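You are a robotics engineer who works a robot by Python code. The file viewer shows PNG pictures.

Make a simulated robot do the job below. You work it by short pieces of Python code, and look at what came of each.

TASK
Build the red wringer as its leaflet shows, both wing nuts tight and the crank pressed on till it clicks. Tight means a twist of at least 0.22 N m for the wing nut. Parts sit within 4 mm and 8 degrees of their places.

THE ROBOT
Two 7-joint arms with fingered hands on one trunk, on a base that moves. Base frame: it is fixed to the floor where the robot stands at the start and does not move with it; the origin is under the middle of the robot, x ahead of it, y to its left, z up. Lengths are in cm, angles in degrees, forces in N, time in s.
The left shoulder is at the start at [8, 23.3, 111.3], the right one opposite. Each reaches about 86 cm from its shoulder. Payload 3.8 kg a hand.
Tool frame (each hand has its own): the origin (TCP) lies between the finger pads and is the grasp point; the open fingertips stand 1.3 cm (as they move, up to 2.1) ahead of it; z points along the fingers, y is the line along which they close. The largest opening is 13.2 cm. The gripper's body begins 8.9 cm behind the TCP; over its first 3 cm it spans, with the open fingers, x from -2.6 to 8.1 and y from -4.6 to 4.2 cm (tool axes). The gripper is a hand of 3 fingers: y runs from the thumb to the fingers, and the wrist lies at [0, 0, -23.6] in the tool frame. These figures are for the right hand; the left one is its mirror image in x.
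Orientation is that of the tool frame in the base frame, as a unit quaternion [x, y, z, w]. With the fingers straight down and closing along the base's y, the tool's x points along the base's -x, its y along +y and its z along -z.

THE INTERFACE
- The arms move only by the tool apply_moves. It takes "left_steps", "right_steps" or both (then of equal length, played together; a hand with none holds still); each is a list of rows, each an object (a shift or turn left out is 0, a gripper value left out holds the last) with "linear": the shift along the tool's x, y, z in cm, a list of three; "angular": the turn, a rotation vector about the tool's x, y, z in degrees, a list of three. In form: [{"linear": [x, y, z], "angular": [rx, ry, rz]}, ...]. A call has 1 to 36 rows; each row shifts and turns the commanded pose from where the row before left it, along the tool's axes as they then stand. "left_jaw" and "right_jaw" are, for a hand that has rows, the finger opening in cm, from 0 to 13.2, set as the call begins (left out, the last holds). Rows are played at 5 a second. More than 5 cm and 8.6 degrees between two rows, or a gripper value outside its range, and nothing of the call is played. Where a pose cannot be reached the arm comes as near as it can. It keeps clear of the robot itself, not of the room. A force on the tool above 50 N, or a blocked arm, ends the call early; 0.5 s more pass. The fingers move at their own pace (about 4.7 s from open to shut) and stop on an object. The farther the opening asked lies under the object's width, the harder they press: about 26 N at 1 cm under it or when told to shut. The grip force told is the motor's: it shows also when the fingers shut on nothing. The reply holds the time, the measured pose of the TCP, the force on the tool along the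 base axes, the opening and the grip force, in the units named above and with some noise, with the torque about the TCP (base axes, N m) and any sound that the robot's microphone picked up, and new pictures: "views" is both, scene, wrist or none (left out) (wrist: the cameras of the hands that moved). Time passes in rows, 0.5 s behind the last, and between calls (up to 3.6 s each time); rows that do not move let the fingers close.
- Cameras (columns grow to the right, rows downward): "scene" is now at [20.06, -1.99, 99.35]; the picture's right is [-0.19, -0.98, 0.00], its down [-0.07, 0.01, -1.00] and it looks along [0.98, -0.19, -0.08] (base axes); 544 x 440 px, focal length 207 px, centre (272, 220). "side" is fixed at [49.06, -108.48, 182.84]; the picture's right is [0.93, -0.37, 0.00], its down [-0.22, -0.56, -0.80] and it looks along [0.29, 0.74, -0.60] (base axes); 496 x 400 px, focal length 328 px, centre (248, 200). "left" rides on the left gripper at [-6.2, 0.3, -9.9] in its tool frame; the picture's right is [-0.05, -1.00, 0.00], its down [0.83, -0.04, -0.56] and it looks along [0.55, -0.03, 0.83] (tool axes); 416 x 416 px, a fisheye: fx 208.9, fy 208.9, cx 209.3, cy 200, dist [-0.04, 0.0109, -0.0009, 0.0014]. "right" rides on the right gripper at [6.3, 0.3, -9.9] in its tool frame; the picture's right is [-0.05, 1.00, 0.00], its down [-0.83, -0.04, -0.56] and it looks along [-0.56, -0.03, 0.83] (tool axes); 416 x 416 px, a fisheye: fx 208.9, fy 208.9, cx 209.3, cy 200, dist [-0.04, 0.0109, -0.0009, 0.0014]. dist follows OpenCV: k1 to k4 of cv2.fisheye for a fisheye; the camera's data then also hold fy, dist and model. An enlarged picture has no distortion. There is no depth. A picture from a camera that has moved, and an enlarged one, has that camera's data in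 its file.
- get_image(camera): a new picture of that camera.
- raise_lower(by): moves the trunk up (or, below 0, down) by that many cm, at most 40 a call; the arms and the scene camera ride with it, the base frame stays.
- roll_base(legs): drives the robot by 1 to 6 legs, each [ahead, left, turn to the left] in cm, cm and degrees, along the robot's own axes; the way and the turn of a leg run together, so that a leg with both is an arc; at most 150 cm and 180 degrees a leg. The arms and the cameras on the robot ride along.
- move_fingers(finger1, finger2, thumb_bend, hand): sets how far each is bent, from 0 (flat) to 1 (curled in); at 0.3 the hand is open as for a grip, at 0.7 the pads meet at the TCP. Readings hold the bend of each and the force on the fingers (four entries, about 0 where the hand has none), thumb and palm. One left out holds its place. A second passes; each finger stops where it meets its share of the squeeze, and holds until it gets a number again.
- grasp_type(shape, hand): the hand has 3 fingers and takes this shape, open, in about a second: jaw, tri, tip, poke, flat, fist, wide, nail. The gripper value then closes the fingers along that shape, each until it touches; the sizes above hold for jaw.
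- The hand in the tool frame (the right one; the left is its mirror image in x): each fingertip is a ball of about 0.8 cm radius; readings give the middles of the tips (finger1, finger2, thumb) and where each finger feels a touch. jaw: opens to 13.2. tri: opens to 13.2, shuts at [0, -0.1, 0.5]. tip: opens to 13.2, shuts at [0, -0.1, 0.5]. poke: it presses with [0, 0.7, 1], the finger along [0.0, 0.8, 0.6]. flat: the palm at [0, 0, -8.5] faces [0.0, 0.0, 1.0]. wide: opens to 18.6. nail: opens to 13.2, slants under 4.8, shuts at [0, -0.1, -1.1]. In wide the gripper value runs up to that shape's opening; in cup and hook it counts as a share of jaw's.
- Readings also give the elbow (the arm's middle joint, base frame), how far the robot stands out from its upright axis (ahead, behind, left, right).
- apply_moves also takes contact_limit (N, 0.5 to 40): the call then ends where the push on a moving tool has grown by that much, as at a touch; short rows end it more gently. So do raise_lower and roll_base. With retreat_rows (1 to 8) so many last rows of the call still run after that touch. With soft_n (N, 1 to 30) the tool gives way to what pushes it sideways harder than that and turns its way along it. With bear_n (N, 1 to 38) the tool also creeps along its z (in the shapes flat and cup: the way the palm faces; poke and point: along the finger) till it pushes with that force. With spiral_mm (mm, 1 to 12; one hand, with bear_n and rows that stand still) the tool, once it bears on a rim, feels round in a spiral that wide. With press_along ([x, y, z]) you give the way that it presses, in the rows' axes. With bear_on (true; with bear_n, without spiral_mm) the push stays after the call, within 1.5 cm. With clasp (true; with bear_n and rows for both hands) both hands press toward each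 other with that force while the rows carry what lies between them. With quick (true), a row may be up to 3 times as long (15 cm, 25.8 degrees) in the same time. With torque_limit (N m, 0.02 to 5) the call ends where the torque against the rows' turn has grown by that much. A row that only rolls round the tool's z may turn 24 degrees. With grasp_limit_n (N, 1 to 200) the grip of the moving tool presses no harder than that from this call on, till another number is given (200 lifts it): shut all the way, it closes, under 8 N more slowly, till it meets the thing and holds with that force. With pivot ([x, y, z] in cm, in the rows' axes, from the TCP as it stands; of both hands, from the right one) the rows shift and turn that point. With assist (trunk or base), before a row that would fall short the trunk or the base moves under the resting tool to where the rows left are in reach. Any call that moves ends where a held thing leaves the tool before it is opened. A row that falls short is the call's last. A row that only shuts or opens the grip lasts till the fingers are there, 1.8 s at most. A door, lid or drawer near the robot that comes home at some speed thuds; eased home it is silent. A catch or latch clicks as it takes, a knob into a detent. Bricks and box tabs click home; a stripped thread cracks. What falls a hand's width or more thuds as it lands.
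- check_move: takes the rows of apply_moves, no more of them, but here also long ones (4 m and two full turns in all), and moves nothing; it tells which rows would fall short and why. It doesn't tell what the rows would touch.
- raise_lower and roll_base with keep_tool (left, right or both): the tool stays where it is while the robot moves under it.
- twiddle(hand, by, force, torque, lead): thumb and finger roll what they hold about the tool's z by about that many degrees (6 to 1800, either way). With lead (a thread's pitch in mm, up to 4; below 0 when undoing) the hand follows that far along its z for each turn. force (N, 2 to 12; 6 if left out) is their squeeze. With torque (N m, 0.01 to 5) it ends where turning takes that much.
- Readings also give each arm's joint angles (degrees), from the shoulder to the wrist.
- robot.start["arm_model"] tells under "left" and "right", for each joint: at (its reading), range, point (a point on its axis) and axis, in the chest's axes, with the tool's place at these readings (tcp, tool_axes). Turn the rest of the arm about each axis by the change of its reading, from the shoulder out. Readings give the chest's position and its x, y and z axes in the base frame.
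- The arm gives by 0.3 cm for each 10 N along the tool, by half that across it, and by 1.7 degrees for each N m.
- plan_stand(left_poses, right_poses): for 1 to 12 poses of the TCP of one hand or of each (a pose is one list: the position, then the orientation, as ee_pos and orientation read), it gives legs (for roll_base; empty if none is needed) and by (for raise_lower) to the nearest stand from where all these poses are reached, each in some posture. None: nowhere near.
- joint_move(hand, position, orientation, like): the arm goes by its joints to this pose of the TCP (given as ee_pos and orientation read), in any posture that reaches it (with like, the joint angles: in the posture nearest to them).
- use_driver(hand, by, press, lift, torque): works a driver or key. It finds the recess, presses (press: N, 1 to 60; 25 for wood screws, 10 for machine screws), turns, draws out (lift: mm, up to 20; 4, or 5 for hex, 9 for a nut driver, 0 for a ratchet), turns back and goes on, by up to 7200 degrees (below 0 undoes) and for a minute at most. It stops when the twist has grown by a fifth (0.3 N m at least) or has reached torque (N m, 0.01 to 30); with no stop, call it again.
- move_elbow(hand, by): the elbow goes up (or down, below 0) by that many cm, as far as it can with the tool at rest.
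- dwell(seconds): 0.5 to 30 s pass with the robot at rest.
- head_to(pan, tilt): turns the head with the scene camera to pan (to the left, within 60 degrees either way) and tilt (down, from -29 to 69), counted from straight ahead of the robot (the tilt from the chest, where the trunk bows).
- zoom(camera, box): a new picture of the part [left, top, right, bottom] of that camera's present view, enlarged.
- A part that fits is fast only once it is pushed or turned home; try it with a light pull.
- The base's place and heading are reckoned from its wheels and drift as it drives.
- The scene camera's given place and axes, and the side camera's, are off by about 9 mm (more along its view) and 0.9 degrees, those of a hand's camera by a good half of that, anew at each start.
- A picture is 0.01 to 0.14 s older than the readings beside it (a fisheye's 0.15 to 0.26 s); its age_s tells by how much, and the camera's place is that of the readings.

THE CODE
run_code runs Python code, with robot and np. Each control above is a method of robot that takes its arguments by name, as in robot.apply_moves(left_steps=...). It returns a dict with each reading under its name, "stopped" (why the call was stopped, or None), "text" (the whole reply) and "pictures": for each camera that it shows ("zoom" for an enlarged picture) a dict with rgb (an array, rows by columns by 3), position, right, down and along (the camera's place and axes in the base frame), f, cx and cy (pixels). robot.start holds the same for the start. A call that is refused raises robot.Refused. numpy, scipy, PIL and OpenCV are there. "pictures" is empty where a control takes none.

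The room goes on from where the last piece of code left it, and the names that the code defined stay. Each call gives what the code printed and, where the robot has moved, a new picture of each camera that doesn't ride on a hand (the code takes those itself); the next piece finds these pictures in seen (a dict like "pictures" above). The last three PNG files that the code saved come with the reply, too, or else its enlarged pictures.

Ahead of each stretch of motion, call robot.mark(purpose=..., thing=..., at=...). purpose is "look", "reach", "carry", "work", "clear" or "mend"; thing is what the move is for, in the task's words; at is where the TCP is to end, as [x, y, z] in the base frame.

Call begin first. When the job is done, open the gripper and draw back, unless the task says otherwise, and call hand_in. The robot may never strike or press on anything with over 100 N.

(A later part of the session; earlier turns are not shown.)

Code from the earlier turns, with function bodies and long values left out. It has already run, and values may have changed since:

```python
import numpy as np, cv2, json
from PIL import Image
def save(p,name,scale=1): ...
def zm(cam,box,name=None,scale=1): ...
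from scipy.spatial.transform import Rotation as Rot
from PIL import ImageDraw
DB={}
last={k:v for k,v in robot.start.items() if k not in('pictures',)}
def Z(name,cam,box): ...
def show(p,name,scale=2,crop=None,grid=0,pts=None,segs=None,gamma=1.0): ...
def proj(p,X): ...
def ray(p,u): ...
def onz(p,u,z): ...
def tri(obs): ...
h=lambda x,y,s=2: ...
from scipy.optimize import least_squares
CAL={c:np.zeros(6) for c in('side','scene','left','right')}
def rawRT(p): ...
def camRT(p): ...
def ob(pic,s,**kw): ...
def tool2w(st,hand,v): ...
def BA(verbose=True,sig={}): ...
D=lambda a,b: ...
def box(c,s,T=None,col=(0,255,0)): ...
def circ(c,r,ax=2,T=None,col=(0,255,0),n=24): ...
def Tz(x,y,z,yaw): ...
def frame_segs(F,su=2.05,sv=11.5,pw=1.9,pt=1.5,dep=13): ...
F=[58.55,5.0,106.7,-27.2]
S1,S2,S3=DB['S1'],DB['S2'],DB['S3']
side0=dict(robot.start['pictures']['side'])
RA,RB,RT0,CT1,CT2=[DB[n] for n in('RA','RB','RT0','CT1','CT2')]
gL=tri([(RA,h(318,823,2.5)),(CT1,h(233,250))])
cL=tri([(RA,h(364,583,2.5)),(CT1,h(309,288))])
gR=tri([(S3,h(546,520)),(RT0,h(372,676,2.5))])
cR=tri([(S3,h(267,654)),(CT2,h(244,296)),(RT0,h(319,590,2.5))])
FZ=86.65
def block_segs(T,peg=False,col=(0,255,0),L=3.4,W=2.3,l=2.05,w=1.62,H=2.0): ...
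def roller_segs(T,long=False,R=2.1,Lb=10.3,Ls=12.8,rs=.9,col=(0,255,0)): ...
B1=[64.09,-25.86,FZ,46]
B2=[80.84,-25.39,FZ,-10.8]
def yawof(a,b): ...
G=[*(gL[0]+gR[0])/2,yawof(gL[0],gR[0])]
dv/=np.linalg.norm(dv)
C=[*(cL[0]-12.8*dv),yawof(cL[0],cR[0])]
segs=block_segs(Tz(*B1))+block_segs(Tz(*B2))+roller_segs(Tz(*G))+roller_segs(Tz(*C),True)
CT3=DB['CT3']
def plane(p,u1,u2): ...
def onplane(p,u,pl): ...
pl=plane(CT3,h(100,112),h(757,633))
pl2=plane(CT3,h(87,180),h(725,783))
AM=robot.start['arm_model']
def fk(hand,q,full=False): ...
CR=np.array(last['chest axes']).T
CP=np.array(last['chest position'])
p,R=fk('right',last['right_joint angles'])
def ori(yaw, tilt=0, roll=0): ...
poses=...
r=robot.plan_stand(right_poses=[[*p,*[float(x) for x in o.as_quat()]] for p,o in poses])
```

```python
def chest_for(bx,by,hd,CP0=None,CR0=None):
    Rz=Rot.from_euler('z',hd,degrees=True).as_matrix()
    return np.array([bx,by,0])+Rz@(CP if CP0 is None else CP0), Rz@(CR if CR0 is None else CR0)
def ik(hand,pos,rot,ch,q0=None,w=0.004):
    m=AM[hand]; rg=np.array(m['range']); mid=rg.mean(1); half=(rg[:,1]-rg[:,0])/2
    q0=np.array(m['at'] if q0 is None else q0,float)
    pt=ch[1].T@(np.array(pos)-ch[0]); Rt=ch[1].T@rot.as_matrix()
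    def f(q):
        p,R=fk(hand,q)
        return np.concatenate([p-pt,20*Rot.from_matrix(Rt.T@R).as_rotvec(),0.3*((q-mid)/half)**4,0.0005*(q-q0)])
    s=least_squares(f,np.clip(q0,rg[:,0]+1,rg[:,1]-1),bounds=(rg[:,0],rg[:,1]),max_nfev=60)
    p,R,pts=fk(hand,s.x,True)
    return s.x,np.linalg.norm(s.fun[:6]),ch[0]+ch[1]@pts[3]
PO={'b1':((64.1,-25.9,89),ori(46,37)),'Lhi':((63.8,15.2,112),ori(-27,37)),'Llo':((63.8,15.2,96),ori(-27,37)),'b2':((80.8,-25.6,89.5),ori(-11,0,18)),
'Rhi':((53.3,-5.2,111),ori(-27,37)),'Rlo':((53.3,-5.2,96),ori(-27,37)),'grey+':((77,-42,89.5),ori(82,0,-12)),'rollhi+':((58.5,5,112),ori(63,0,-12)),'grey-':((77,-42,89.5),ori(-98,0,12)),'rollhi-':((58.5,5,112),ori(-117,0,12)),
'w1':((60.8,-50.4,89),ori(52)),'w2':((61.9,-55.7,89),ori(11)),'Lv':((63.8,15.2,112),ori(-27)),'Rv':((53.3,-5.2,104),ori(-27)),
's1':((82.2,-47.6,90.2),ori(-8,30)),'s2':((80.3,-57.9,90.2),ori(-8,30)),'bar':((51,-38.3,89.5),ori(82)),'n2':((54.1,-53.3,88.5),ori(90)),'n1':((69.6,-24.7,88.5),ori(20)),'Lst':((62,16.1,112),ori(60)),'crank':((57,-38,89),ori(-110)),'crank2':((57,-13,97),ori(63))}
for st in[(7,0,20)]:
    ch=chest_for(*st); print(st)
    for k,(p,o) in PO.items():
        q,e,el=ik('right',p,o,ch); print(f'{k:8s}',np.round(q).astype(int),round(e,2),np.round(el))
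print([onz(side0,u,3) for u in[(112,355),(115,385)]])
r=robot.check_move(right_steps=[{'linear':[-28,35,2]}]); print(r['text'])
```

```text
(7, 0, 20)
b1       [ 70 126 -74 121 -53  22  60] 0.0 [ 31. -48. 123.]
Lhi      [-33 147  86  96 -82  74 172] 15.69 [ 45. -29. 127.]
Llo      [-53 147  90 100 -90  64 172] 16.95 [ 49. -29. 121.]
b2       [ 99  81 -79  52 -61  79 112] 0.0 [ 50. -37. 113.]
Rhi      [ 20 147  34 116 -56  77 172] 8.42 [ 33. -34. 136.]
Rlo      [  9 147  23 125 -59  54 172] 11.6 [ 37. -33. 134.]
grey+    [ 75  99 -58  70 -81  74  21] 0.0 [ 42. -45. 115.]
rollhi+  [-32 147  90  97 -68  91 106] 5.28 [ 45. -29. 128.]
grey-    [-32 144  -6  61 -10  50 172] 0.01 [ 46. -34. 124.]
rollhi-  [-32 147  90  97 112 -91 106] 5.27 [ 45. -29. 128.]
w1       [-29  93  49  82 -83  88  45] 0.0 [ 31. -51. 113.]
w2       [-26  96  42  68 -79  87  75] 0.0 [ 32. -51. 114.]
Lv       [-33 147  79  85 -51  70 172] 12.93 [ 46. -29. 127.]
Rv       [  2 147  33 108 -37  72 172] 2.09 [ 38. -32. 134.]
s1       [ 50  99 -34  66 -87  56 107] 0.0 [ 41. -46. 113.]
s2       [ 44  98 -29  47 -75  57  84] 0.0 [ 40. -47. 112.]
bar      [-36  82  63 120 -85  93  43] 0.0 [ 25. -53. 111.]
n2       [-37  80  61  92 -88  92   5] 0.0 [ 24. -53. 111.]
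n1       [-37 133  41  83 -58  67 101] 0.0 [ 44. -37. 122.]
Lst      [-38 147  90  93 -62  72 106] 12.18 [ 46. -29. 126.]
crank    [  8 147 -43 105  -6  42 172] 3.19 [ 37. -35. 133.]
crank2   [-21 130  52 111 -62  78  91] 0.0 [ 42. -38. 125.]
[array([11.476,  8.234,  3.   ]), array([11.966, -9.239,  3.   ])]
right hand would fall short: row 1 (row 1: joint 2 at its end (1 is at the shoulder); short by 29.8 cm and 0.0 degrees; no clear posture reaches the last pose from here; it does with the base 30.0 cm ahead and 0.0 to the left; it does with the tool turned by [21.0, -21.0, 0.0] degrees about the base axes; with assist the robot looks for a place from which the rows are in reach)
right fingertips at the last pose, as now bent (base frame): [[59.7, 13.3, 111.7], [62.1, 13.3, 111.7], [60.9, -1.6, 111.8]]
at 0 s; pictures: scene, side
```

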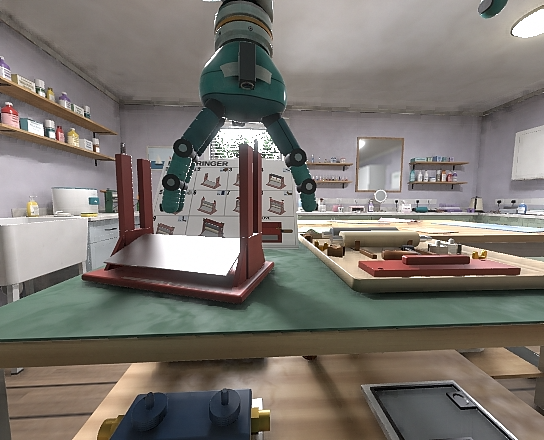

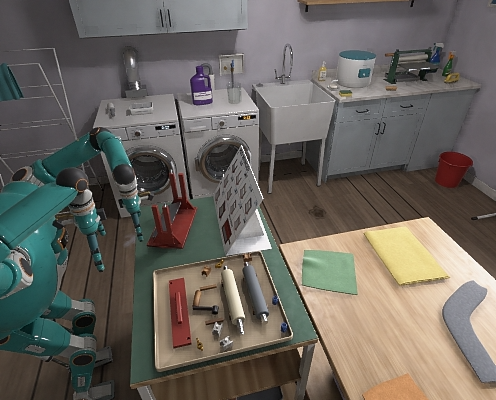

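```python
QN=[110,50,-80,80,-65,85,90]
for st in[(7,0,20),(13,3,0)]:
    ch=chest_for(*st); print(st)
    for k,(p,o) in PO.items():
        best=min((ik('right',p,o,ch,QN[:6]+[j]) for j in(100,-100)),key=lambda a:a[1])
        q,e,el=best; print(f'{k:8s}',np.round(q).astype(int),round(e,2),np.round(el))
```

```text
(7, 0, 20)
b1       [ 79 125 -81 121 -58  24  63] 0.0 [ 31. -48. 122.]
Lhi      [ 151   33 -100   73  -84  100 -161] 0.01 [ 46.  -8. 131.]
Llo      [ 138   31 -105   84  -92   90 -145] 0.0 [ 50.  -7. 124.]
b2       [102  81 -86  52 -58  77 111] 0.0 [ 50. -36. 114.]
Rhi      [ 155   69  -92  127  -78  107 -141] 0.0 [ 46. -28. 132.]
Rlo      [ 142   63 -105  139  -95   95 -122] 0.01 [ 50. -24. 127.]
grey+    [ 89 100 -76  70 -78  71  20] 0.0 [ 43. -44. 116.]
rollhi+  [149  58 -93  92 -66  99 109] 0.0 [ 48. -22. 131.]
grey-    [  76   99  -59   70  -81   73 -159] 0.01 [ 42. -45. 115.]
rollhi-  [149  58 -92  92 -66  99 -71] 0.0 [ 48. -22. 131.]
w1       [ 71 123 -76  86 -60  68  38] 0.0 [ 33. -48. 122.]
w2       [ 63 119 -73  72 -54  70  67] 0.0 [ 34. -47. 121.]
Lv       [ 154   32 -123   48  -35   94  172] 0.01 [ 45.  -8. 131.]
Rv       [ 129   81  -76  117  -64   97 -157] 0.0 [ 49. -34. 123.]
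s1       [ 77 103 -69  68 -79  49 106] 0.0 [ 41. -45. 116.]
s2       [ 68 102 -67  49 -59  50  80] 0.0 [ 41. -46. 115.]
bar      [ 89 136 -84 124 -73  68  36] 0.01 [ 25. -49. 123.]
n2       [ 72 133 -86  95 -56  61  -7] 0.0 [ 28. -48. 125.]
n1       [104  94 -86  92 -77  80 110] 0.0 [ 45. -41. 117.]
Lst      [146  36 -99  52 -54 100  96] 0.0 [ 48.  -9. 129.]
crank    [  88  125  -81  113  -72   70 -133] 0.0 [ 31. -48. 122.]
crank2   [122  94 -85 120 -72  88  99] 0.0 [ 45. -40. 121.]
(13, 3, 0)
b1       [ 72 102 -57 118 -76  38  77] 0.0 [ 30. -51. 115.]
Lhi      [ 153   15  -89   67  -85  100 -164] 0.01 [ 44.  -7. 130.]
Llo      [ 142   11  -97   79  -92   89 -148] 0.0 [ 48.  -7. 123.]
b2       [111  58 -88  45 -59  79 109] 0.0 [ 50. -35. 114.]
Rhi      [ 154   53  -83  124  -78  102 -144] 0.0 [ 44. -28. 133.]
Rlo      [ 144   44  -97  135  -95   91 -125] 0.01 [ 48. -24. 128.]
grey+    [106  78 -84  66 -82  73  20] 0.0 [ 42. -44. 115.]
rollhi+  [150  40 -85  87 -64  97 105] 0.0 [ 46. -21. 132.]
grey-    [ 102   78  -78   66  -85   75 -159] 0.01 [ 42. -45. 114.]
rollhi-  [150  40 -85  87 -64  97 -75] 0.0 [ 46. -21. 131.]
w1       [ 97 101 -81  85 -75  80  44] 0.0 [ 31. -51. 117.]
w2       [ 98  98 -84  71 -73  81  74] 0.0 [ 33. -50. 116.]
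Lv       [ 155   12 -112   37  -35   97  168] 0.01 [ 44.  -7. 129.]
Rv       [ 130   60  -72  113  -64   95 -159] 0.01 [ 47. -34. 124.]
s1       [ 96  81 -75  65 -89  56 107] 0.0 [ 41. -46. 113.]
s2       [ 93  81 -72  46 -77  57  84] 0.0 [ 40. -47. 112.]
bar      [ 58 114 -40 121 -74  74  39] 0.0 [ 25. -51. 120.]
n2       [ 74 113 -65  94 -71  74   2] 0.0 [ 25. -51. 119.]
n1       [115  72 -92  88 -77  79 110] 0.0 [ 45. -41. 117.]
Lst      [150  15 -92  43 -52 101  90] 0.01 [ 46.  -8. 128.]
crank    [  96  103  -76  111  -79   80 -129] 0.0 [ 30. -51. 117.]
crank2   [129  72 -88 116 -70  85  97] 0.0 [ 44. -40. 122.]
at 0 s; pictures: none, as the robot has not moved
```

```python
from scipy.spatial.transform import Slerp
def upd(r):
    global last
    if 'right_ee_pos' in r or 'left_ee_pos' in r: last={**last,**{k:v for k,v in r.items() if k!='pictures'}}
    return r
def pose(hand='right',st=None):
    st=st or last; return np.array(st[hand+'_ee_pos'],float),Rot.from_quat(st[hand+'_orientation'])
def lerp(a,b,t): return a[0]+(b[0]-a[0])*t, a[1]*Rot.from_rotvec((a[1].inv()*b[1]).as_rotvec()*t)
def path(start,wps,v=4.5,w=8.0,blend=5.0,acc=0.3,vend=0.0):
    W=[start]+[(np.array(x[0],float),x[1]) for x in wps]; bl=[0]+[(x[2] if len(x)>2 else blend) for x in wps]
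    L=[np.linalg.norm(W[i+1][0]-W[i][0]) for i in range(len(W)-1)]
    dense=[W[0]]
    for i in range(1,len(W)):
        if i<len(W)-1:
            A=lerp(W[i],W[i-1],min(.5,bl[i]/max(L[i-1],1e-6))); B=lerp(W[i],W[i+1],min(.5,bl[i]/max(L[i],1e-6)))
        else: A=W[i]
        s=dense[-1]; dense+=[lerp(s,A,t) for t in np.linspace(0,1,21)[1:]]
        if i<len(W)-1: dense+=[lerp(lerp(A,W[i],t),lerp(W[i],B,t),t) for t in np.linspace(0,1,21)[1:]]
    ds=[max(np.linalg.norm(b[0]-a[0])/v,np.degrees((a[1].inv()*b[1]).magnitude())/w)+1e-9 for a,b in zip(dense,dense[1:])]
    S=np.concatenate([[0],np.cumsum(ds)]); T=S[-1]
    for n in range(1,400):
        sp=np.minimum(1,np.minimum(acc*np.arange(1,n+1),vend+acc*np.arange(n,0,-1)))
        if sp.sum()>=T: break
    ss=np.cumsum(sp)*T/sp.sum(); out=[]
    for s in ss:
        i=min(np.searchsorted(S,s,side='right')-1,len(ds)-1); out.append(lerp(dense[i],dense[i+1],(s-S[i])/ds[i]))
    return out
def torows(start,ps):
    rows=[];a=start
    for b in ps:
        rows.append({'linear':[round(float(x),4) for x in a[1].inv().apply(b[0]-a[0])],'angular':[round(float(x),4) for x in np.degrees((a[1].inv()*b[1]).as_rotvec())]}); a=b
    return rows
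STILL={'linear':[0,0,0],'angular':[0,0,0]}
def eul(R):
    e=(R*Rot.from_euler('y',180,degrees=True).inv()).as_euler('ZXY',degrees=True); return np.array([e[0],-e[2],e[1]])
SKIP=('time','left_','right_','trunk travel','robot x','stands out','chest ','head pan')
def rep(r,hand='right'):
    p,R=pose(hand)
    print(f"t={last['time']} stop={r.get('stopped')} pos={p} ytr={np.round(eul(R),1)} F={last[hand+'_force']} T={last[hand+'_torque']} w={last[hand+'_grip_width']} gf={last[hand+'_grip_force']} q={np.round(last[hand+'_joint angles']).astype(int)}")
    for l in r.get('text','').split('\n'):
        k=l.split(':')[0]
        if l and k not in robot.start: print('   >',l)
def fing(hand='right'): print('   tips',last[hand+'_fingertips'],'bend',last[hand+'_bend'],'ff',last[hand+'_finger forces'])
def check(wps,hand='right',**pk):
    s=pose(hand); ps=path(s,wps,**pk); n=len(ps)
    if n>36: ps=[ps[int(i)] for i in np.linspace(0,n-1,36)]
    print(n,'rows:',robot.check_move(**{hand+'_steps':torows(s,ps)})['text'])
def go(wps,hand='right',jaw=None,still=0,v=4.5,w=8.0,blend=5.0,acc=0.3,start=None,**kw):
    s=start or pose(hand); rows=torows(s,path(s,wps,v,w,blend,acc))+[STILL]*still
    for i in range(0,len(rows),36):
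        a={hand+'_steps':rows[i:i+36],**kw}
        if jaw is not None: a[hand+'_jaw']=jaw
        r=upd(robot.apply_moves(**a))
        if r['stopped']: break
    rep(r,hand); return r
LW=[((40.5,-2,106),ori(0),4),((36,12,106),ori(15),8),((30,33,100),ori(45))]
check(LW,'left')
```

```text
13 rows: every row is in reach
left fingertips at the last pose, as now bent (base frame): [[25.5, 39.1, 99.4], [23.8, 37.4, 99.4], [35.2, 27.7, 99.5]]
at 0 s; pictures: scene, side
```

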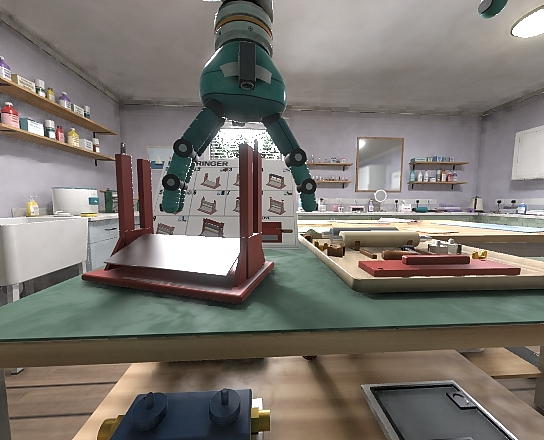

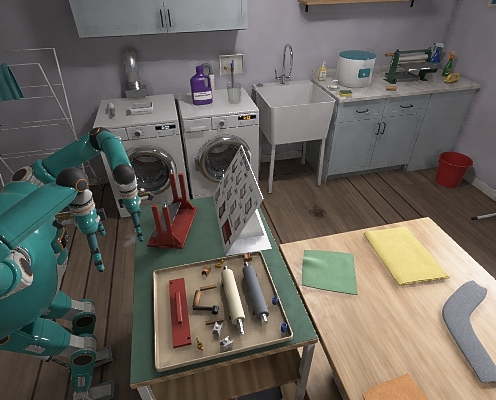

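```python
CUR={}
def cur(cam):
    p=dict(robot.get_image(camera=cam)['pictures'][cam]); p['cam']=cam; CUR[cam]=p; return p
def ZP(name,cam,X,half=None,fresh=True):
    p=cur(cam) if fresh or cam not in CUR else CUR[cam]; u=proj(p,X); H,W=p['rgb'].shape[:2]
    hw=half or W/12; hh=hw*H/W
    u=np.clip(u,[hw,hh],[W-hw,H-hh])
    return Z(name,cam,[u[0]-hw,u[1]-hh,u[0]+hw,u[1]+hh])
TF=Tz(*F)
ZP('C0L','scene',TF([0,11.5,-5.5]));ZP('C0R','scene',TF([0,-11.5,-3]))
ZP('S0L','side',TF([0,11.5,-5.5]));ZP('S0R','side',TF([0,-11.5,-7]))
robot.mark(purpose='clear',thing='wringer frame',at=[30,33,100])
r=go(LW,'left')
robot.mark(purpose='look',thing='leaflet',at=[32.9,-29.2,121.2])
r=upd(robot.raise_lower(by=7)); print(r['text'])
```

```text
t=3.1 stop=None pos=[29.98 33.1  99.78] ytr=[44.9 -0.1 -0.1] F=[-0.3, 0.4, 0.4] T=[-0.01, 0.02, -0.05] w=13.18 gf=0.1 q=[128 117 -81 140 -63  95   6]
   > left joints allow a turn about the tool's z of: [180.0, -160.0]
time: 4.5
left_ee_pos: [30.1, 32.97, 106.9]
left_orientation: [-0.382, 0.924, 0.002, 0.0]
left_force: [-0.4, -0.4, 0.3]
left_torque: [0.02, -0.01, -0.01]
left_grip_width: 13.18
left_grip_force: 0.1
left_shape: jaw
left_bend: [0.3, 0.3, 0.3]
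left_finger forces: [0.1, 0.0, 0.0, 0.0, 0.0, 0.1]
left_fingertips: [[-1.2, 7.34, 0.5], [1.19, 7.34, 0.53], [0.02, -7.47, 0.36]]
left_joint angles: [75.3, 105.7, -43.6, 132.5, -65.0, 93.1, 5.6]
left_elbow: [8.85, 54.23, 127.83]
right_ee_pos: [33.05, -29.01, 121.08]
right_orientation: [0.001, 1.0, -0.002, 0.0]
right_force: [0.4, 0.5, 0.2]
right_torque: [0.01, -0.02, 0.01]
right_grip_width: 13.19
right_grip_force: 0.1
right_shape: jaw
right_bend: [0.3, 0.3, 0.3]
right_finger forces: [0.0, 0.0, 0.0, 0.0, 0.1, 0.1]
right_fingertips: [[1.16, 7.42, 0.52], [-1.23, 7.37, 0.49], [0.01, -7.5, 0.41]]
right_joint angles: [12.1, 147.0, 17.5, 106.0, -31.7, 86.3, 116.7]
right_elbow: [5.67, -40.95, 143.99]
trunk travel left (down, up): [-46.6, 1.5]
robot x, y, heading: [-0.14, 0.05, 0.2]
stands out: [38.0, 28.0, 61.7, 48.7]
chest position: [-0.35, 0.05, 117.14]
chest axes: [[0.9813, 0.0, -0.1927], [0.0, 1.0, -0.0001], [0.1927, 0.0001, 0.9813]]
head pan, tilt: [-11.0, 4.4]
at 5 s; pictures: scene, side, 036_zoom.png, 038_zoom.png, 040_zoom.png
```

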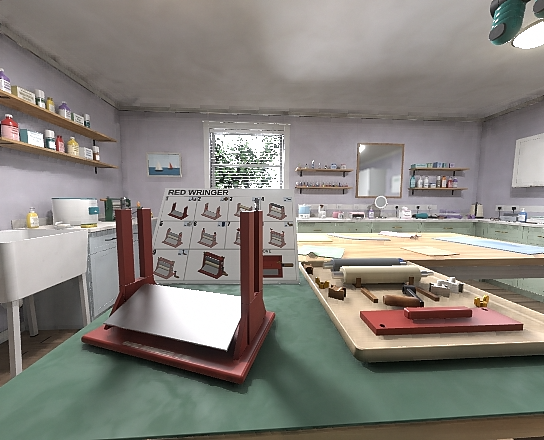

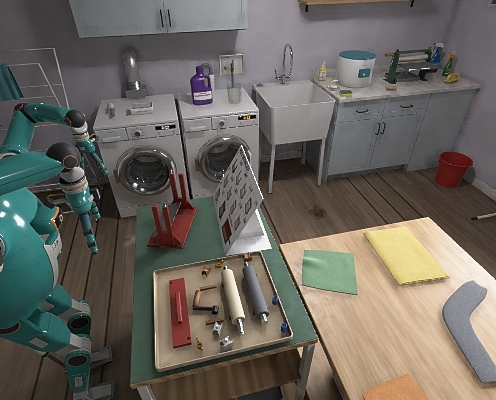

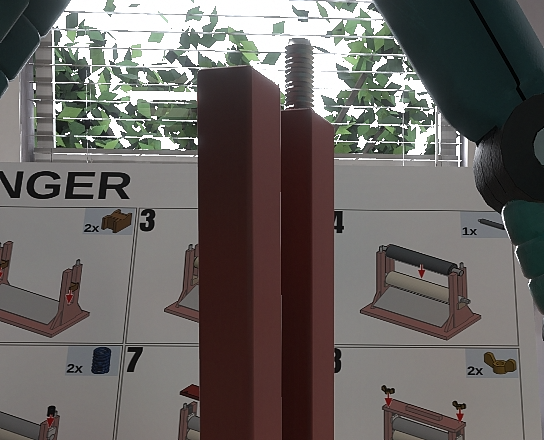

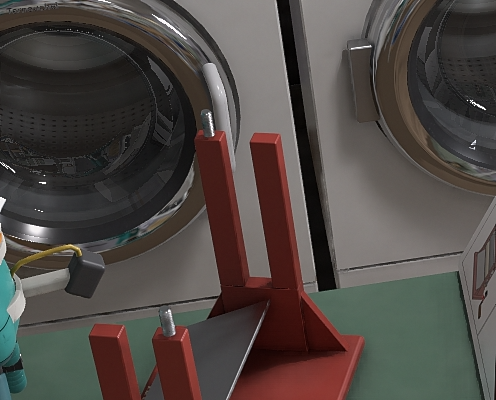

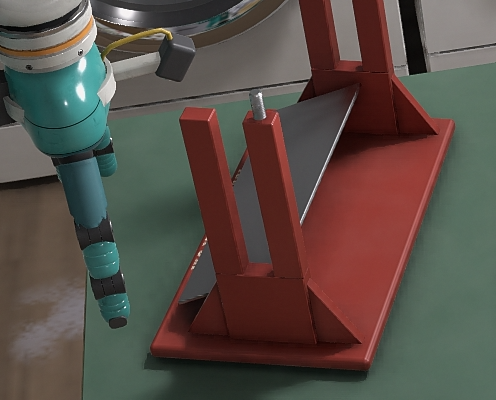

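```python
show(Z('LF1','scene',[150,188,240,260]),'a.png',2,gamma=.7)
show(Z('LF2','scene',[150,225,240,298]),'b.png',3,crop=(0,130,544,370),gamma=.7)
show(Z('LF3','scene',[220,195,310,280]),'c.png',2,gamma=.7)
print(DB['LF1']['position'])
```

```text
[ 21.11  -1.98 108.82]
at 5 s; pictures: a.png, b.png, c.png
```

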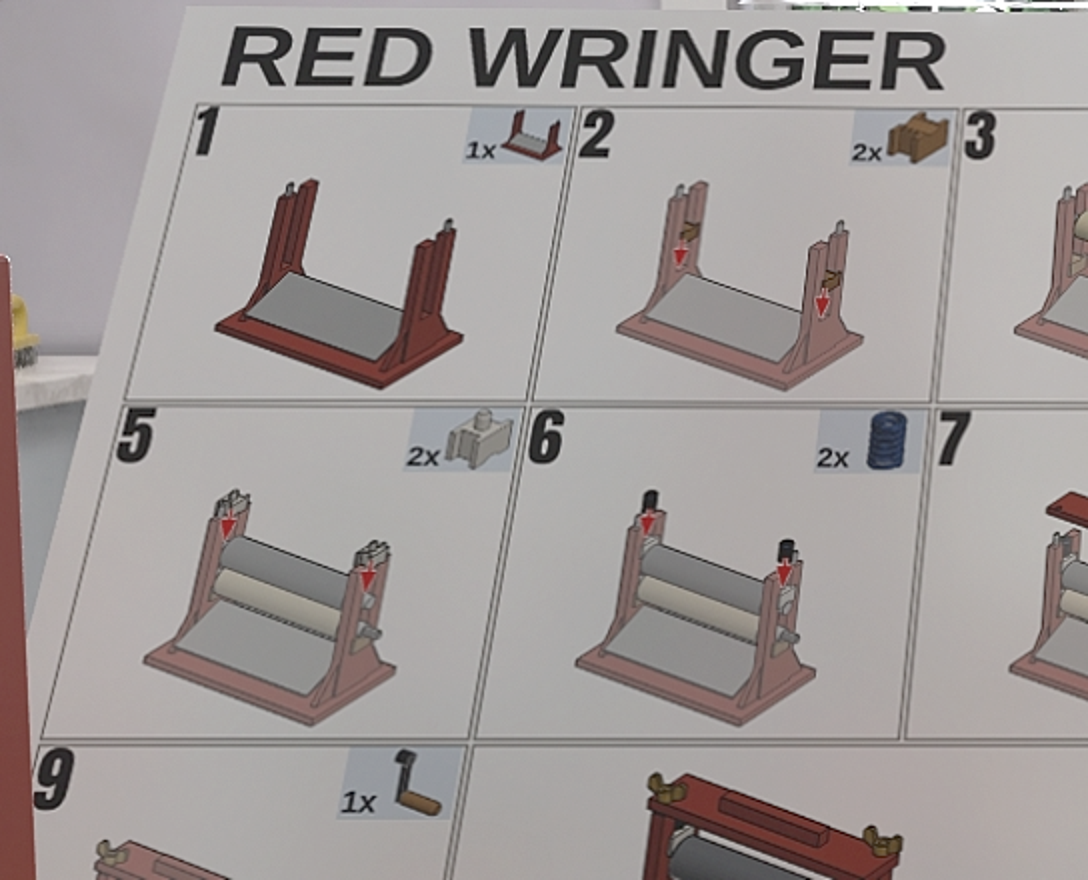

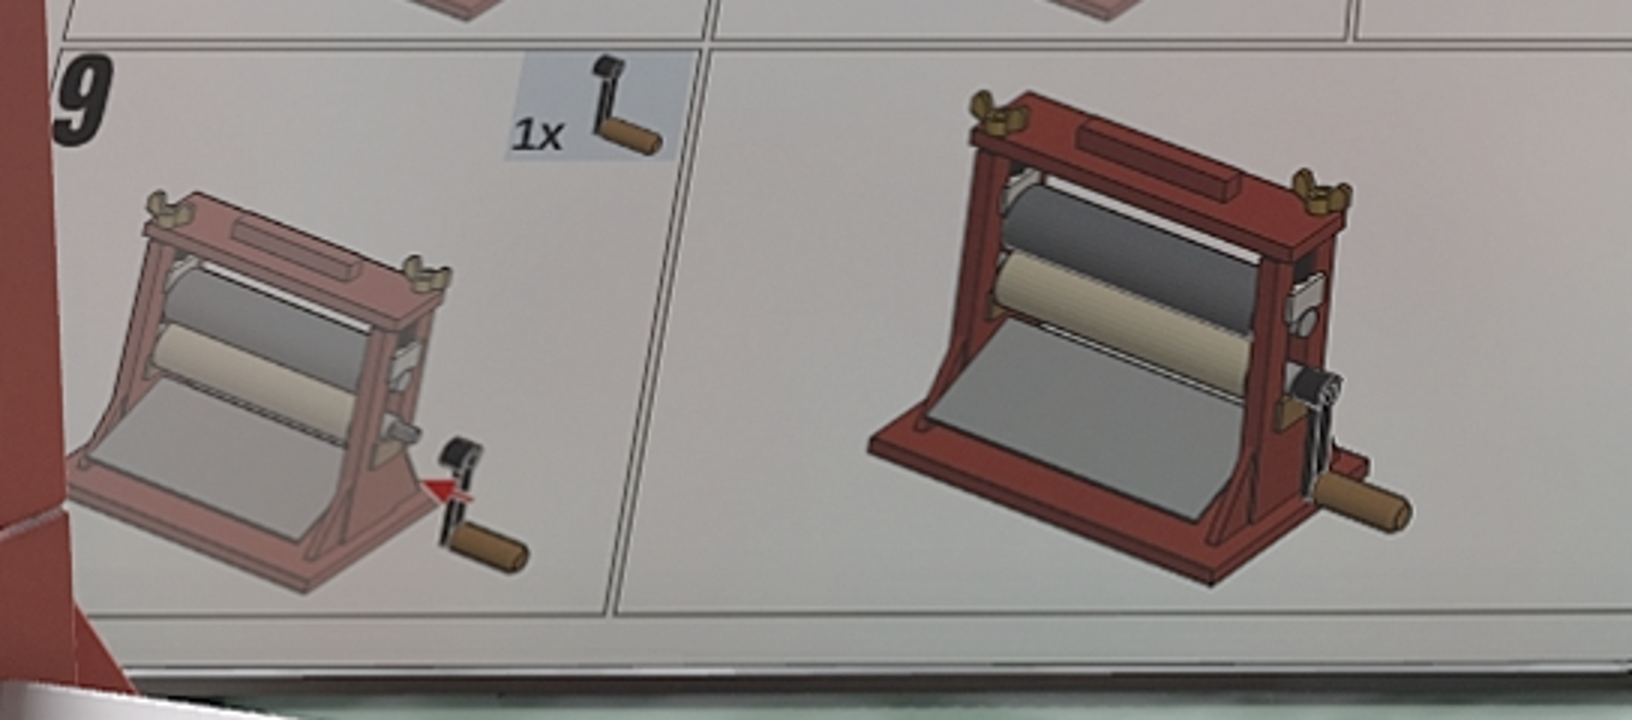

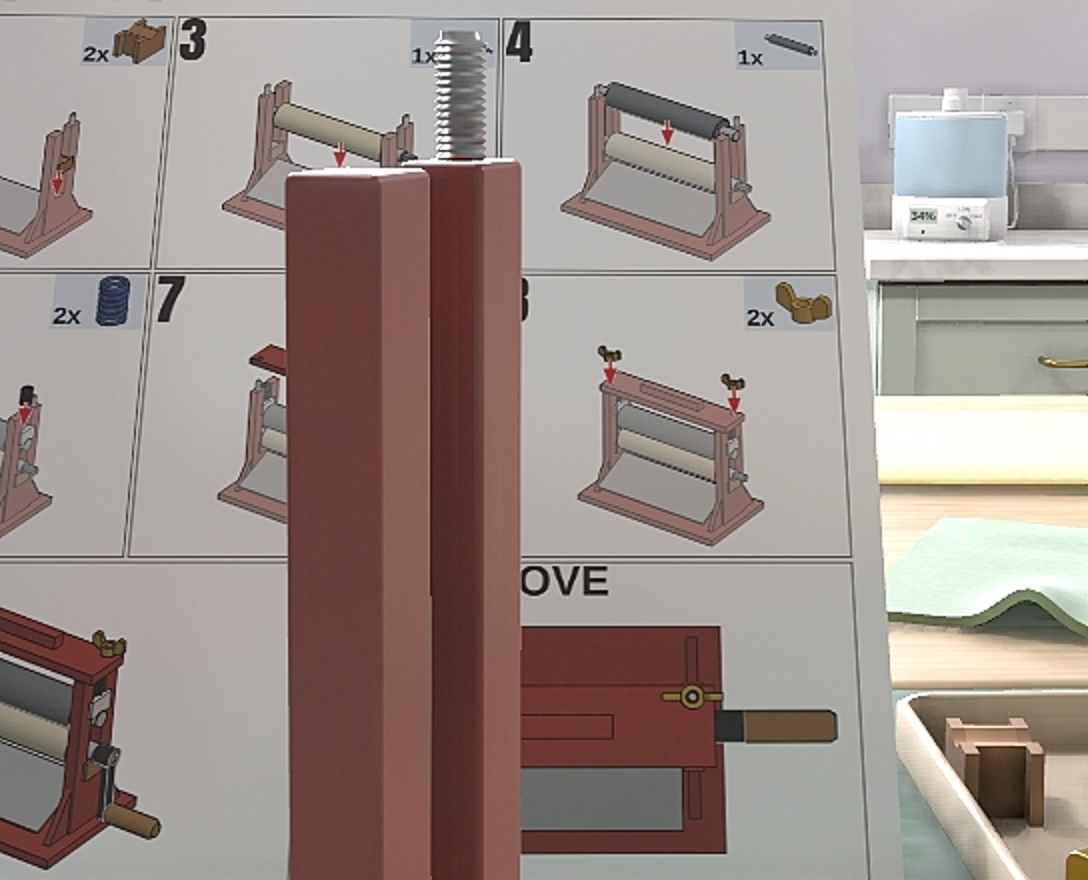

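```python
from scipy.ndimage import map_coordinates
def projv(p,X,RT=None):
    R,t=RT or camRT(p); c=(X-t)@R; z=np.maximum(c[:,2],.2)
    return np.stack([p['cx']+p['f']*c[:,0]/z,p['cy']+p['f']*c[:,1]/z],1)
V={}   # all fit variables
for c in CAL: V['cam_'+c]=CAL[c].copy()
V['odo']=np.zeros(3); V['pp']=np.zeros(2)
def odoRT(x=None):
    x=V['odo'] if x is None else x; R=Rot.from_euler('z',x[2],degrees=True).as_matrix(); c=np.array([60,-15,0.]); return R,c-R@c+np.array([x[0],x[1],0])
T_DRIVE=1e9
def skey(p): return 'n_%s_%s'%(p['cam'],p['state']['time']) if p['cam'] in('left','right') else None
def camRT(p):
    R,t=rawRT(p); c=V['cam_'+p['cam']]
    k=skey(p) if 'state' in p else None
    if k in V: c=c+V[k]
    R,t=R@Rot.from_rotvec(np.radians(c[:3])).as_matrix(), t+R@c[3:]
    if p['cam']=='side' or ('state' in p and p['state']['time']<T_DRIVE):   # start frame -> frame as now reckoned
        Ro,to=odoRT(); R,t=Ro@R,Ro@t+to
    return R,t
def P6(x): return Rot.from_euler('ZYX',x[3:6],degrees=True).as_matrix(),np.array(x[:3])
def m_frame(d):
    su,sv,pw,pt,dep,sh=d; pr=[]
    for b in(-1,1):
        for a in(-1,1): pr.append(('box',[a*su,b*sv,-dep/2],[pw,pt,dep],.12,1))
        pr.append(('box',[0,b*sv,-dep-3],[2*su+pw,pt,6],.12,1)); pr.append(('cyl',[-b*su,b*sv,sh/2],2,.36,sh/2,1))
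        pr.append(('box',[0,b*sv,-dep-3.6],[13,.9,5.6],0,0))
    pr.append(('box',[-2,0,-dep-3.5],[8,21.4,5.6],0,0))
    return pr
def m_block(d,peg=False):
    L,W,l,w,H=d[:5]; pr=[('box',[0,s*(W+w)/4,H/2],[L,(W-w)/2,H],0,1) for s in(-1,1)]+[('box',[0,0,H/2],[l,w,H],0,1)]
    if peg: pr+=[('cyl',[0,0,H+.5],2,.5,.5,1)]
    return pr
def m_roller(d,long=False):
    R,Lb,rs,Ls,re,Le=d; pr=[('cyl',[0,0,0],1,R,Lb-.2,1),('cyl',[0,0,0],1,R-.2,Lb,1)]+[('cyl',[0,s*(Ls+Lb)/2,0],1,rs,(Ls-Lb)/2,1) for s in(-1,1)]
    if long: pr.append(('cyl',[0,-Ls-Le/2,0],1,re,Le/2,1))
    return pr
def m_bar(d):
    W,L,H,rw,rl,rh,hr=d; su,sv=V['d_frame'][:2]
    return [('box',[0,0,H/2],[W,L,H],0,1),('box',[0,0,H+rh/2],[rw,rl,rh],.3,1)]+[('ring',[-b*su,b*sv,H],2,hr) for b in(-1,1)]
def m_spring(d): return [('cyl',[0,0,d[1]/2],2,d[0],d[1]/2,1),('ring',[0,0,d[1]],2,d[2])]
def m_nut(d): return [('cyl',[0,0,d[1]/2],2,d[0],d[1]/2,1),('ring',[0,0,d[1]],2,d[2])]+[('box',[s*1.45,0,1.25],[1.1,d[3],1.8],.1,1) for s in(-1,1)]
def m_crank(d):
    rh,lh,ri,arm,rg,lg,aw,at,ay=d   # hub axis y, handle toward -y, arm along +x
    return [('cyl',[0,0,0],1,rh,lh/2,1),('ring',[0,lh/2,0],1,ri),('ring',[0,-lh/2,0],1,ri),('box',[(arm+.6+1)/2,ay,0],[arm+.6-1,at,aw],.15,1),('cyl',[arm,ay-at/2-lg/2,0],1,rg,lg/2,1)]
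MOD={'frame':(m_frame,'d_frame'),'b1':(m_block,'d_block'),'b2':(m_block,'d_block'),'w1':(lambda d:m_block(d,1),'d_block'),'w2':(lambda d:m_block(d,1),'d_block'),
 'grey':(m_roller,'d_roller'),'cream':(lambda d:m_roller(d,1),'d_roller'),'bar':(m_bar,'d_bar'),'s1':(m_spring,'d_spring'),'s2':(m_spring,'d_spring'),'n1':(m_nut,'d_nut'),'n2':(m_nut,'d_nut'),'crank':(m_crank,'d_crank')}
A=lambda *a:np.array(a,float)
V.update(d_frame=A(2.05,11.5,1.8,1.5,13.1,1.9),d_block=A(3.4,2.3,2.05,1.62,2),d_roller=A(2.15,10.3,.9,12.9,.6,2.0),d_bar=A(5.6,25.95,1,1.5,10,1.4,.47),d_spring=A(.9,3,.6),d_nut=A(.85,1,.4,.4),d_crank=A(1.1,2.1,.62,6,1,6,1.2,.6,-.7))
V.update(frame=A(*F,0,0),b1=A(*B1,0,0),b2=A(*B2,0,0),w1=A(60.78,-50.39,FZ,52,0,0),w2=A(61.89,-55.8,FZ,11.2,0,0),grey=A(*G,0,0),cream=A(*C,0,0),bar=A(50.97,-38.33,FZ,-7.85,0,0),s1=A(82.15,-47.7,FZ,0,0,0),s2=A(80.33,-57.97,FZ,0,0,0),n1=A(69.57,-24.67,FZ,22,0,0),n2=A(54.12,-53.26,FZ,99,0,0),crank=A(62.3,-43.9,FZ+1.1,157,0,0))
def prims(n): f,d=MOD[n.split('@')[0]]; return f(V[d])
def samples(pr,cam):
    Ps,Ts,Ms=[],[],[]
    for q in pr:
        c=np.array(q[1],float)
        if q[0]=='box':
            if not q[4]: continue
            r=q[3]; s=np.array(q[2])/2-r
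            for ax in range(3):
                o=[i for i in range(3) if i!=ax]; n=40 if s[ax]>4 else (8 if s[ax]>.43 else 3); ts=(np.arange(n)+.5)/n*2-1
                for a in(-1,1):
                    for b in(-1,1):
                        p=np.zeros((n,3));p[:,ax]=ts;p[:,o[0]]=a;p[:,o[1]]=b;p=c+p*s; T=np.zeros((n,3));T[:,ax]=1
                        d=cam-p; fa=d[:,o[0]]*a>0; fb=d[:,o[1]]*b>0; m=(fa!=fb) if r else (fa|fb)
                        if r:
                            N=np.cross(T,d);N/=np.linalg.norm(N,axis=1)[:,None];N*=np.sign(N[:,o[0]]*a+N[:,o[1]]*b)[:,None];p=p+r*N
                        Ps.append(p);Ts.append(T);Ms.append(m)
        else:
            ax,r=q[2],q[3]; hl=q[4] if q[0]=='cyl' else 0; o=[i for i in range(3) if i!=ax]; an=np.arange(28)/28*2*np.pi
            N=np.zeros((28,3));N[:,o[0]]=np.cos(an);N[:,o[1]]=np.sin(an);T=np.zeros((28,3));T[:,o[0]]=-np.sin(an);T[:,o[1]]=np.cos(an);e=np.eye(3)[ax]
            for s in((-1,1) if hl else (1,)): Ps.append(c+r*N+s*hl*e);Ts.append(T);Ms.append(np.ones(28,bool))
            if hl:
                d=cam-c;d[ax]=0;D=np.linalg.norm(d);d/=D;ca=min(r/D,1);n=40 if hl>4 else 8; ts=((np.arange(n)+.5)/n*2-1)[:,None]
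                for s in(-1,1): Ps.append(c+r*(ca*d+s*np.sqrt(1-ca*ca)*np.cross(e,d))+ts*hl*e);Ts.append(np.tile(e,(n,1)));Ms.append(np.full(n,D>r))
    return np.concatenate(Ps),np.concatenate(Ts),np.concatenate(Ms)
def sdf(pr,X):
    out=np.full(X.shape[:-1],9.)
    for q in pr:
        d=np.abs(X-np.array(q[1]))
        if q[0]=='box': e=d-(np.array(q[2])/2-q[3]); s=np.linalg.norm(np.maximum(e,0),axis=-1)+np.minimum(e.max(-1),0)-q[3]
        elif q[0]=='cyl': o=[i for i in range(3) if i!=q[2]]; e=np.stack([np.linalg.norm(d[...,o],axis=-1)-q[3],d[...,q[2]]-q[4]],-1); s=np.linalg.norm(np.maximum(e,0),axis=-1)+np.minimum(e.max(-1),0)
        else: continue
        out=np.minimum(out,s)
    return out
def hand_balls(tips):
    B=[]
    for i,t in enumerate(np.array(tips)):
        sg=-1 if i==2 else 1; j=t-[0,0,2.3]; b=np.array([t[0],sg*3.4,-9.]); m=b+(j-b)*.62+[0,sg*.55,0]
        for a_,b_,r in((t,j,.9),(j,m,1.05),(m,b,1.15)): B+=[(*(a_+(b_-a_)*s),r) for s in np.linspace(0,1,7)]
    return np.array(B)
def match(p,n,others,rad,thr=6):
    R,t=camRT(p); Ro,to=P6(V[n]); pr=prims(n); Pl,Tl,M=samples(pr,Ro.T@(t-to)); X=Pl@Ro.T+to
    if n[0] in 'bw' and n[1] in '12':
        L,W,l,w,H=V['d_block']; gz=H if n[0]=='b' else 0
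        M&=~((abs(Pl[:,0])<.85)&(abs(Pl[:,2]-gz)<.01)); M&=~((abs(abs(Pl[:,1])-w/2)<.001)&(abs(Pl[:,0])<l/2-.001))
    u=projv(p,X); H_,W_=p['rgb'].shape[:2]; M&=(u[:,0]>4)&(u[:,1]>4)&(u[:,0]<W_-4)&(u[:,1]<H_-4)&(((X-t)@R)[:,2]>1)
    idx=np.where(M)[0]
    if len(idx)==0: return None
    d=t-X[idx]; D=np.linalg.norm(d,axis=1); d/=D[:,None]
    st=np.concatenate([np.arange(.03,3,.08),np.arange(3,30,.3)]); Q=X[idx,None]+d[:,None]*np.minimum(st[None],D[:,None])[...,None]; ok=np.ones(len(idx),bool)
    for o in others:
        R2,t2=P6(V[o]); ok&=sdf(prims(o),(Q-t2)@R2).min(1)>-.008
    if 'state' in p:
        for hd in('left','right'):
            hb=hand_balls(p['state'][hd+'_fingertips'])
            if hd!=p['cam']: hb=np.vstack([hb,[[0,0,z,4.8] for z in(-12,-15,-18,-21)]])
            c=tool2w(p['state'],hd,hb[:,:3]); rel=c[None]-X[idx,None]; al=np.clip(np.einsum('ijk,ik->ij',rel,d),0,D[:,None])
            ok&=(np.linalg.norm(rel-al[...,None]*d[:,None],axis=2)-hb[:,3]).min(1)>0
    idx=idx[ok]
    if len(idx)==0: return None
    u=u[idx]; tg=projv(p,X[idx]+.02*Tl[idx]@Ro.T)-u; tg/=np.linalg.norm(tg,axis=1)[:,None]+1e-12; nr=tg[:,::-1]*[1,-1]
    s=np.arange(-rad-1,rad+1.01,.5); G=u[:,None,None]+nr[:,None,None]*s[None,:,None,None]+tg[:,None,None]*np.arange(-2,2.1,1)[None,None,:,None]-.5
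    im=np.asarray(p['rgb'],float); I=np.stack([map_coordinates(im[...,k],[G[...,1],G[...,0]],order=1,mode='nearest').mean(2) for k in range(3)],-1)
    g=np.linalg.norm(I[:,2:]-I[:,:-2],axis=2); s=s[1:-1]; pk=np.zeros_like(g); pk[:,1:-1]=g[:,1:-1]*((g[:,1:-1]>=g[:,2:])&(g[:,1:-1]>g[:,:-2])&(g[:,1:-1]>thr))
    k=np.argmax(pk**.7*np.exp(-.5*(s/(rad*.6))**2),1); ar=np.arange(len(k)); ok=pk[ar,k]>0; k=np.clip(k,1,len(s)-2)
    a,b,c=g[ar,k-1],g[ar,k],g[ar,k+1]; off=s[k]+.5*np.clip(.5*(a-c)/(a-2*b+c-1e-9),-1,1)
    return (idx[ok],(u+nr*off[:,None])[ok],nr[ok]) if ok.sum()>2 else None
def edge_res(p,n,m,RT=None):
    R,t=RT or camRT(p); Ro,to=P6(V[n]); X=samples(prims(n),Ro.T@(t-to))[0][m[0]]@Ro.T+to
    return ((projv(p,X,(R,t))-m[1])*m[2]).sum(1)
def fit(views,free,prior={},rads=(8,4,2.5),sig=1.5,verbose=True,thr=6):
    # views: {picture:[objects]}, free: {variable:[indices]}, prior: {variable:(mean,sigma)}
    var=[(k,i) for k,ii in free.items() for i in ii]
    for rad in rads:
        Ms=[(DB[pn],n,m) for pn,obs in views.items() for n in obs if not n.startswith('-') for m in [match(DB[pn],n,[o.lstrip('-') for o in obs],rad,thr)] if m]
        for it in range(3):
            Hm=np.eye(len(var))*1e-3; gv=np.zeros(len(var)); allr=[]
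            for p,n,m in Ms:
                r=edge_res(p,n,m); allr.append(r); dep={n,MOD[n.split('@')[0]][1],'cam_'+p['cam'],'odo',skey(p) if 'state' in p else None}|({'d_frame'} if n.startswith('bar') else set())
                J=np.zeros((len(r),len(var)))
                for j,(k,i) in enumerate(var):
                    if k in dep: V[k][i]+=1e-3; J[:,j]=(edge_res(p,n,m)-r)/1e-3; V[k][i]-=1e-3
                w=1/(1+(r/(rad/3))**2)/sig**2; Hm+=J.T@(J*w[:,None]); gv+=J.T@(w*r)
            for j,(k,i) in enumerate(var):
                if k in prior: mu,sg=prior[k]; sg=np.broadcast_to(sg,V[k].shape)[i]; Hm[j,j]+=1/sg**2; gv[j]+=(V[k][i]-np.broadcast_to(mu,V[k].shape)[i])/sg**2
            for grp in prior.get('_same',[]):
                for a_,b_ in zip(grp,grp[1:]):
                    e=np.zeros(len(var));e[var.index(a_)]=1;e[var.index(b_)]=-1;Hm+=np.outer(e,e)/.003**2;gv+=e*(V[a_[0]][a_[1]]-V[b_[0]][b_[1]])/.003**2
            dx=-np.linalg.solve(Hm,gv)
            for j,(k,i) in enumerate(var): V[k][i]+=dx[j]
    sd=np.sqrt(np.diag(np.linalg.inv(Hm))); r=np.concatenate(allr)
    if verbose:
        print('edges',len(r),'median px',round(float(np.median(abs(r))),2))
        for k in free:
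            if not k.startswith('n_') or verbose>1: print(' ',k,V[k],'+-',np.round([sd[var.index((k,i))] for i in free[k]],2))
    return Ms
def over(pn,obs,name,scale=2,crop=None,gamma=1.0):
    p=DB[pn]; im=show(p,None,scale,crop,gamma=gamma); d=ImageDraw.Draw(im); o=np.array(crop[:2]) if crop else 0
    for n in obs:
        if n.startswith('-'): continue
        m=match(p,n,[x.lstrip('-') for x in obs],3,-1)
        if not m: continue
        R,t=camRT(p); Ro,to=P6(V[n]); u=(projv(p,samples(prims(n),Ro.T@(t-to))[0][m[0]]@Ro.T+to)-o)*scale
        for x,y in u: d.rectangle([x-1,y-1,x,y],fill=(0,255,0))
    if name: im.save(name)
    return im
def tile(ims,name):
    o=Image.new('RGB',(sum(i.width for i in ims),max(i.height for i in ims)));x=0
    for i in ims:o.paste(i,(x,0));x+=i.width
    o.save(name)
TRAY=['b1','b2','w1','w2','grey','cream','bar','s1','s2','n1','n2','crank']
ZP('C1L','scene',TF([0,11.5,-5.5]));ZP('C1R','scene',TF([0,-11.5,-3]));ZP('C1R2','scene',TF([0,-11.5,-11]))
ZP('C1a','scene',[68,-28,88]);ZP('C1b','scene',[62,-50,88]);ZP('C1c','scene',[52,-30,88]);ZP('C1d','scene',[50,-47,88])
ZP('R1a','right',[72,-27,88]);ZP('R1b','right',[58,-50,88]);ZP('R1c','right',[55,-32,88]);ZP('R1d','right',[76,-52,88]);ZP('R1e','right',[53.3,-5.2,102]);ZP('R1f','right',[63.8,15.2,102])
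tile([over('SB',TRAY,None,1.5),over('R1b',TRAY,None,1.5)],'a.png'); tile([over('R1e',['frame'],None,1.2),over('R1f',['frame'],None,1.2)],'b.png')
```

```text
at 5 s; pictures: a.png, b.png
```

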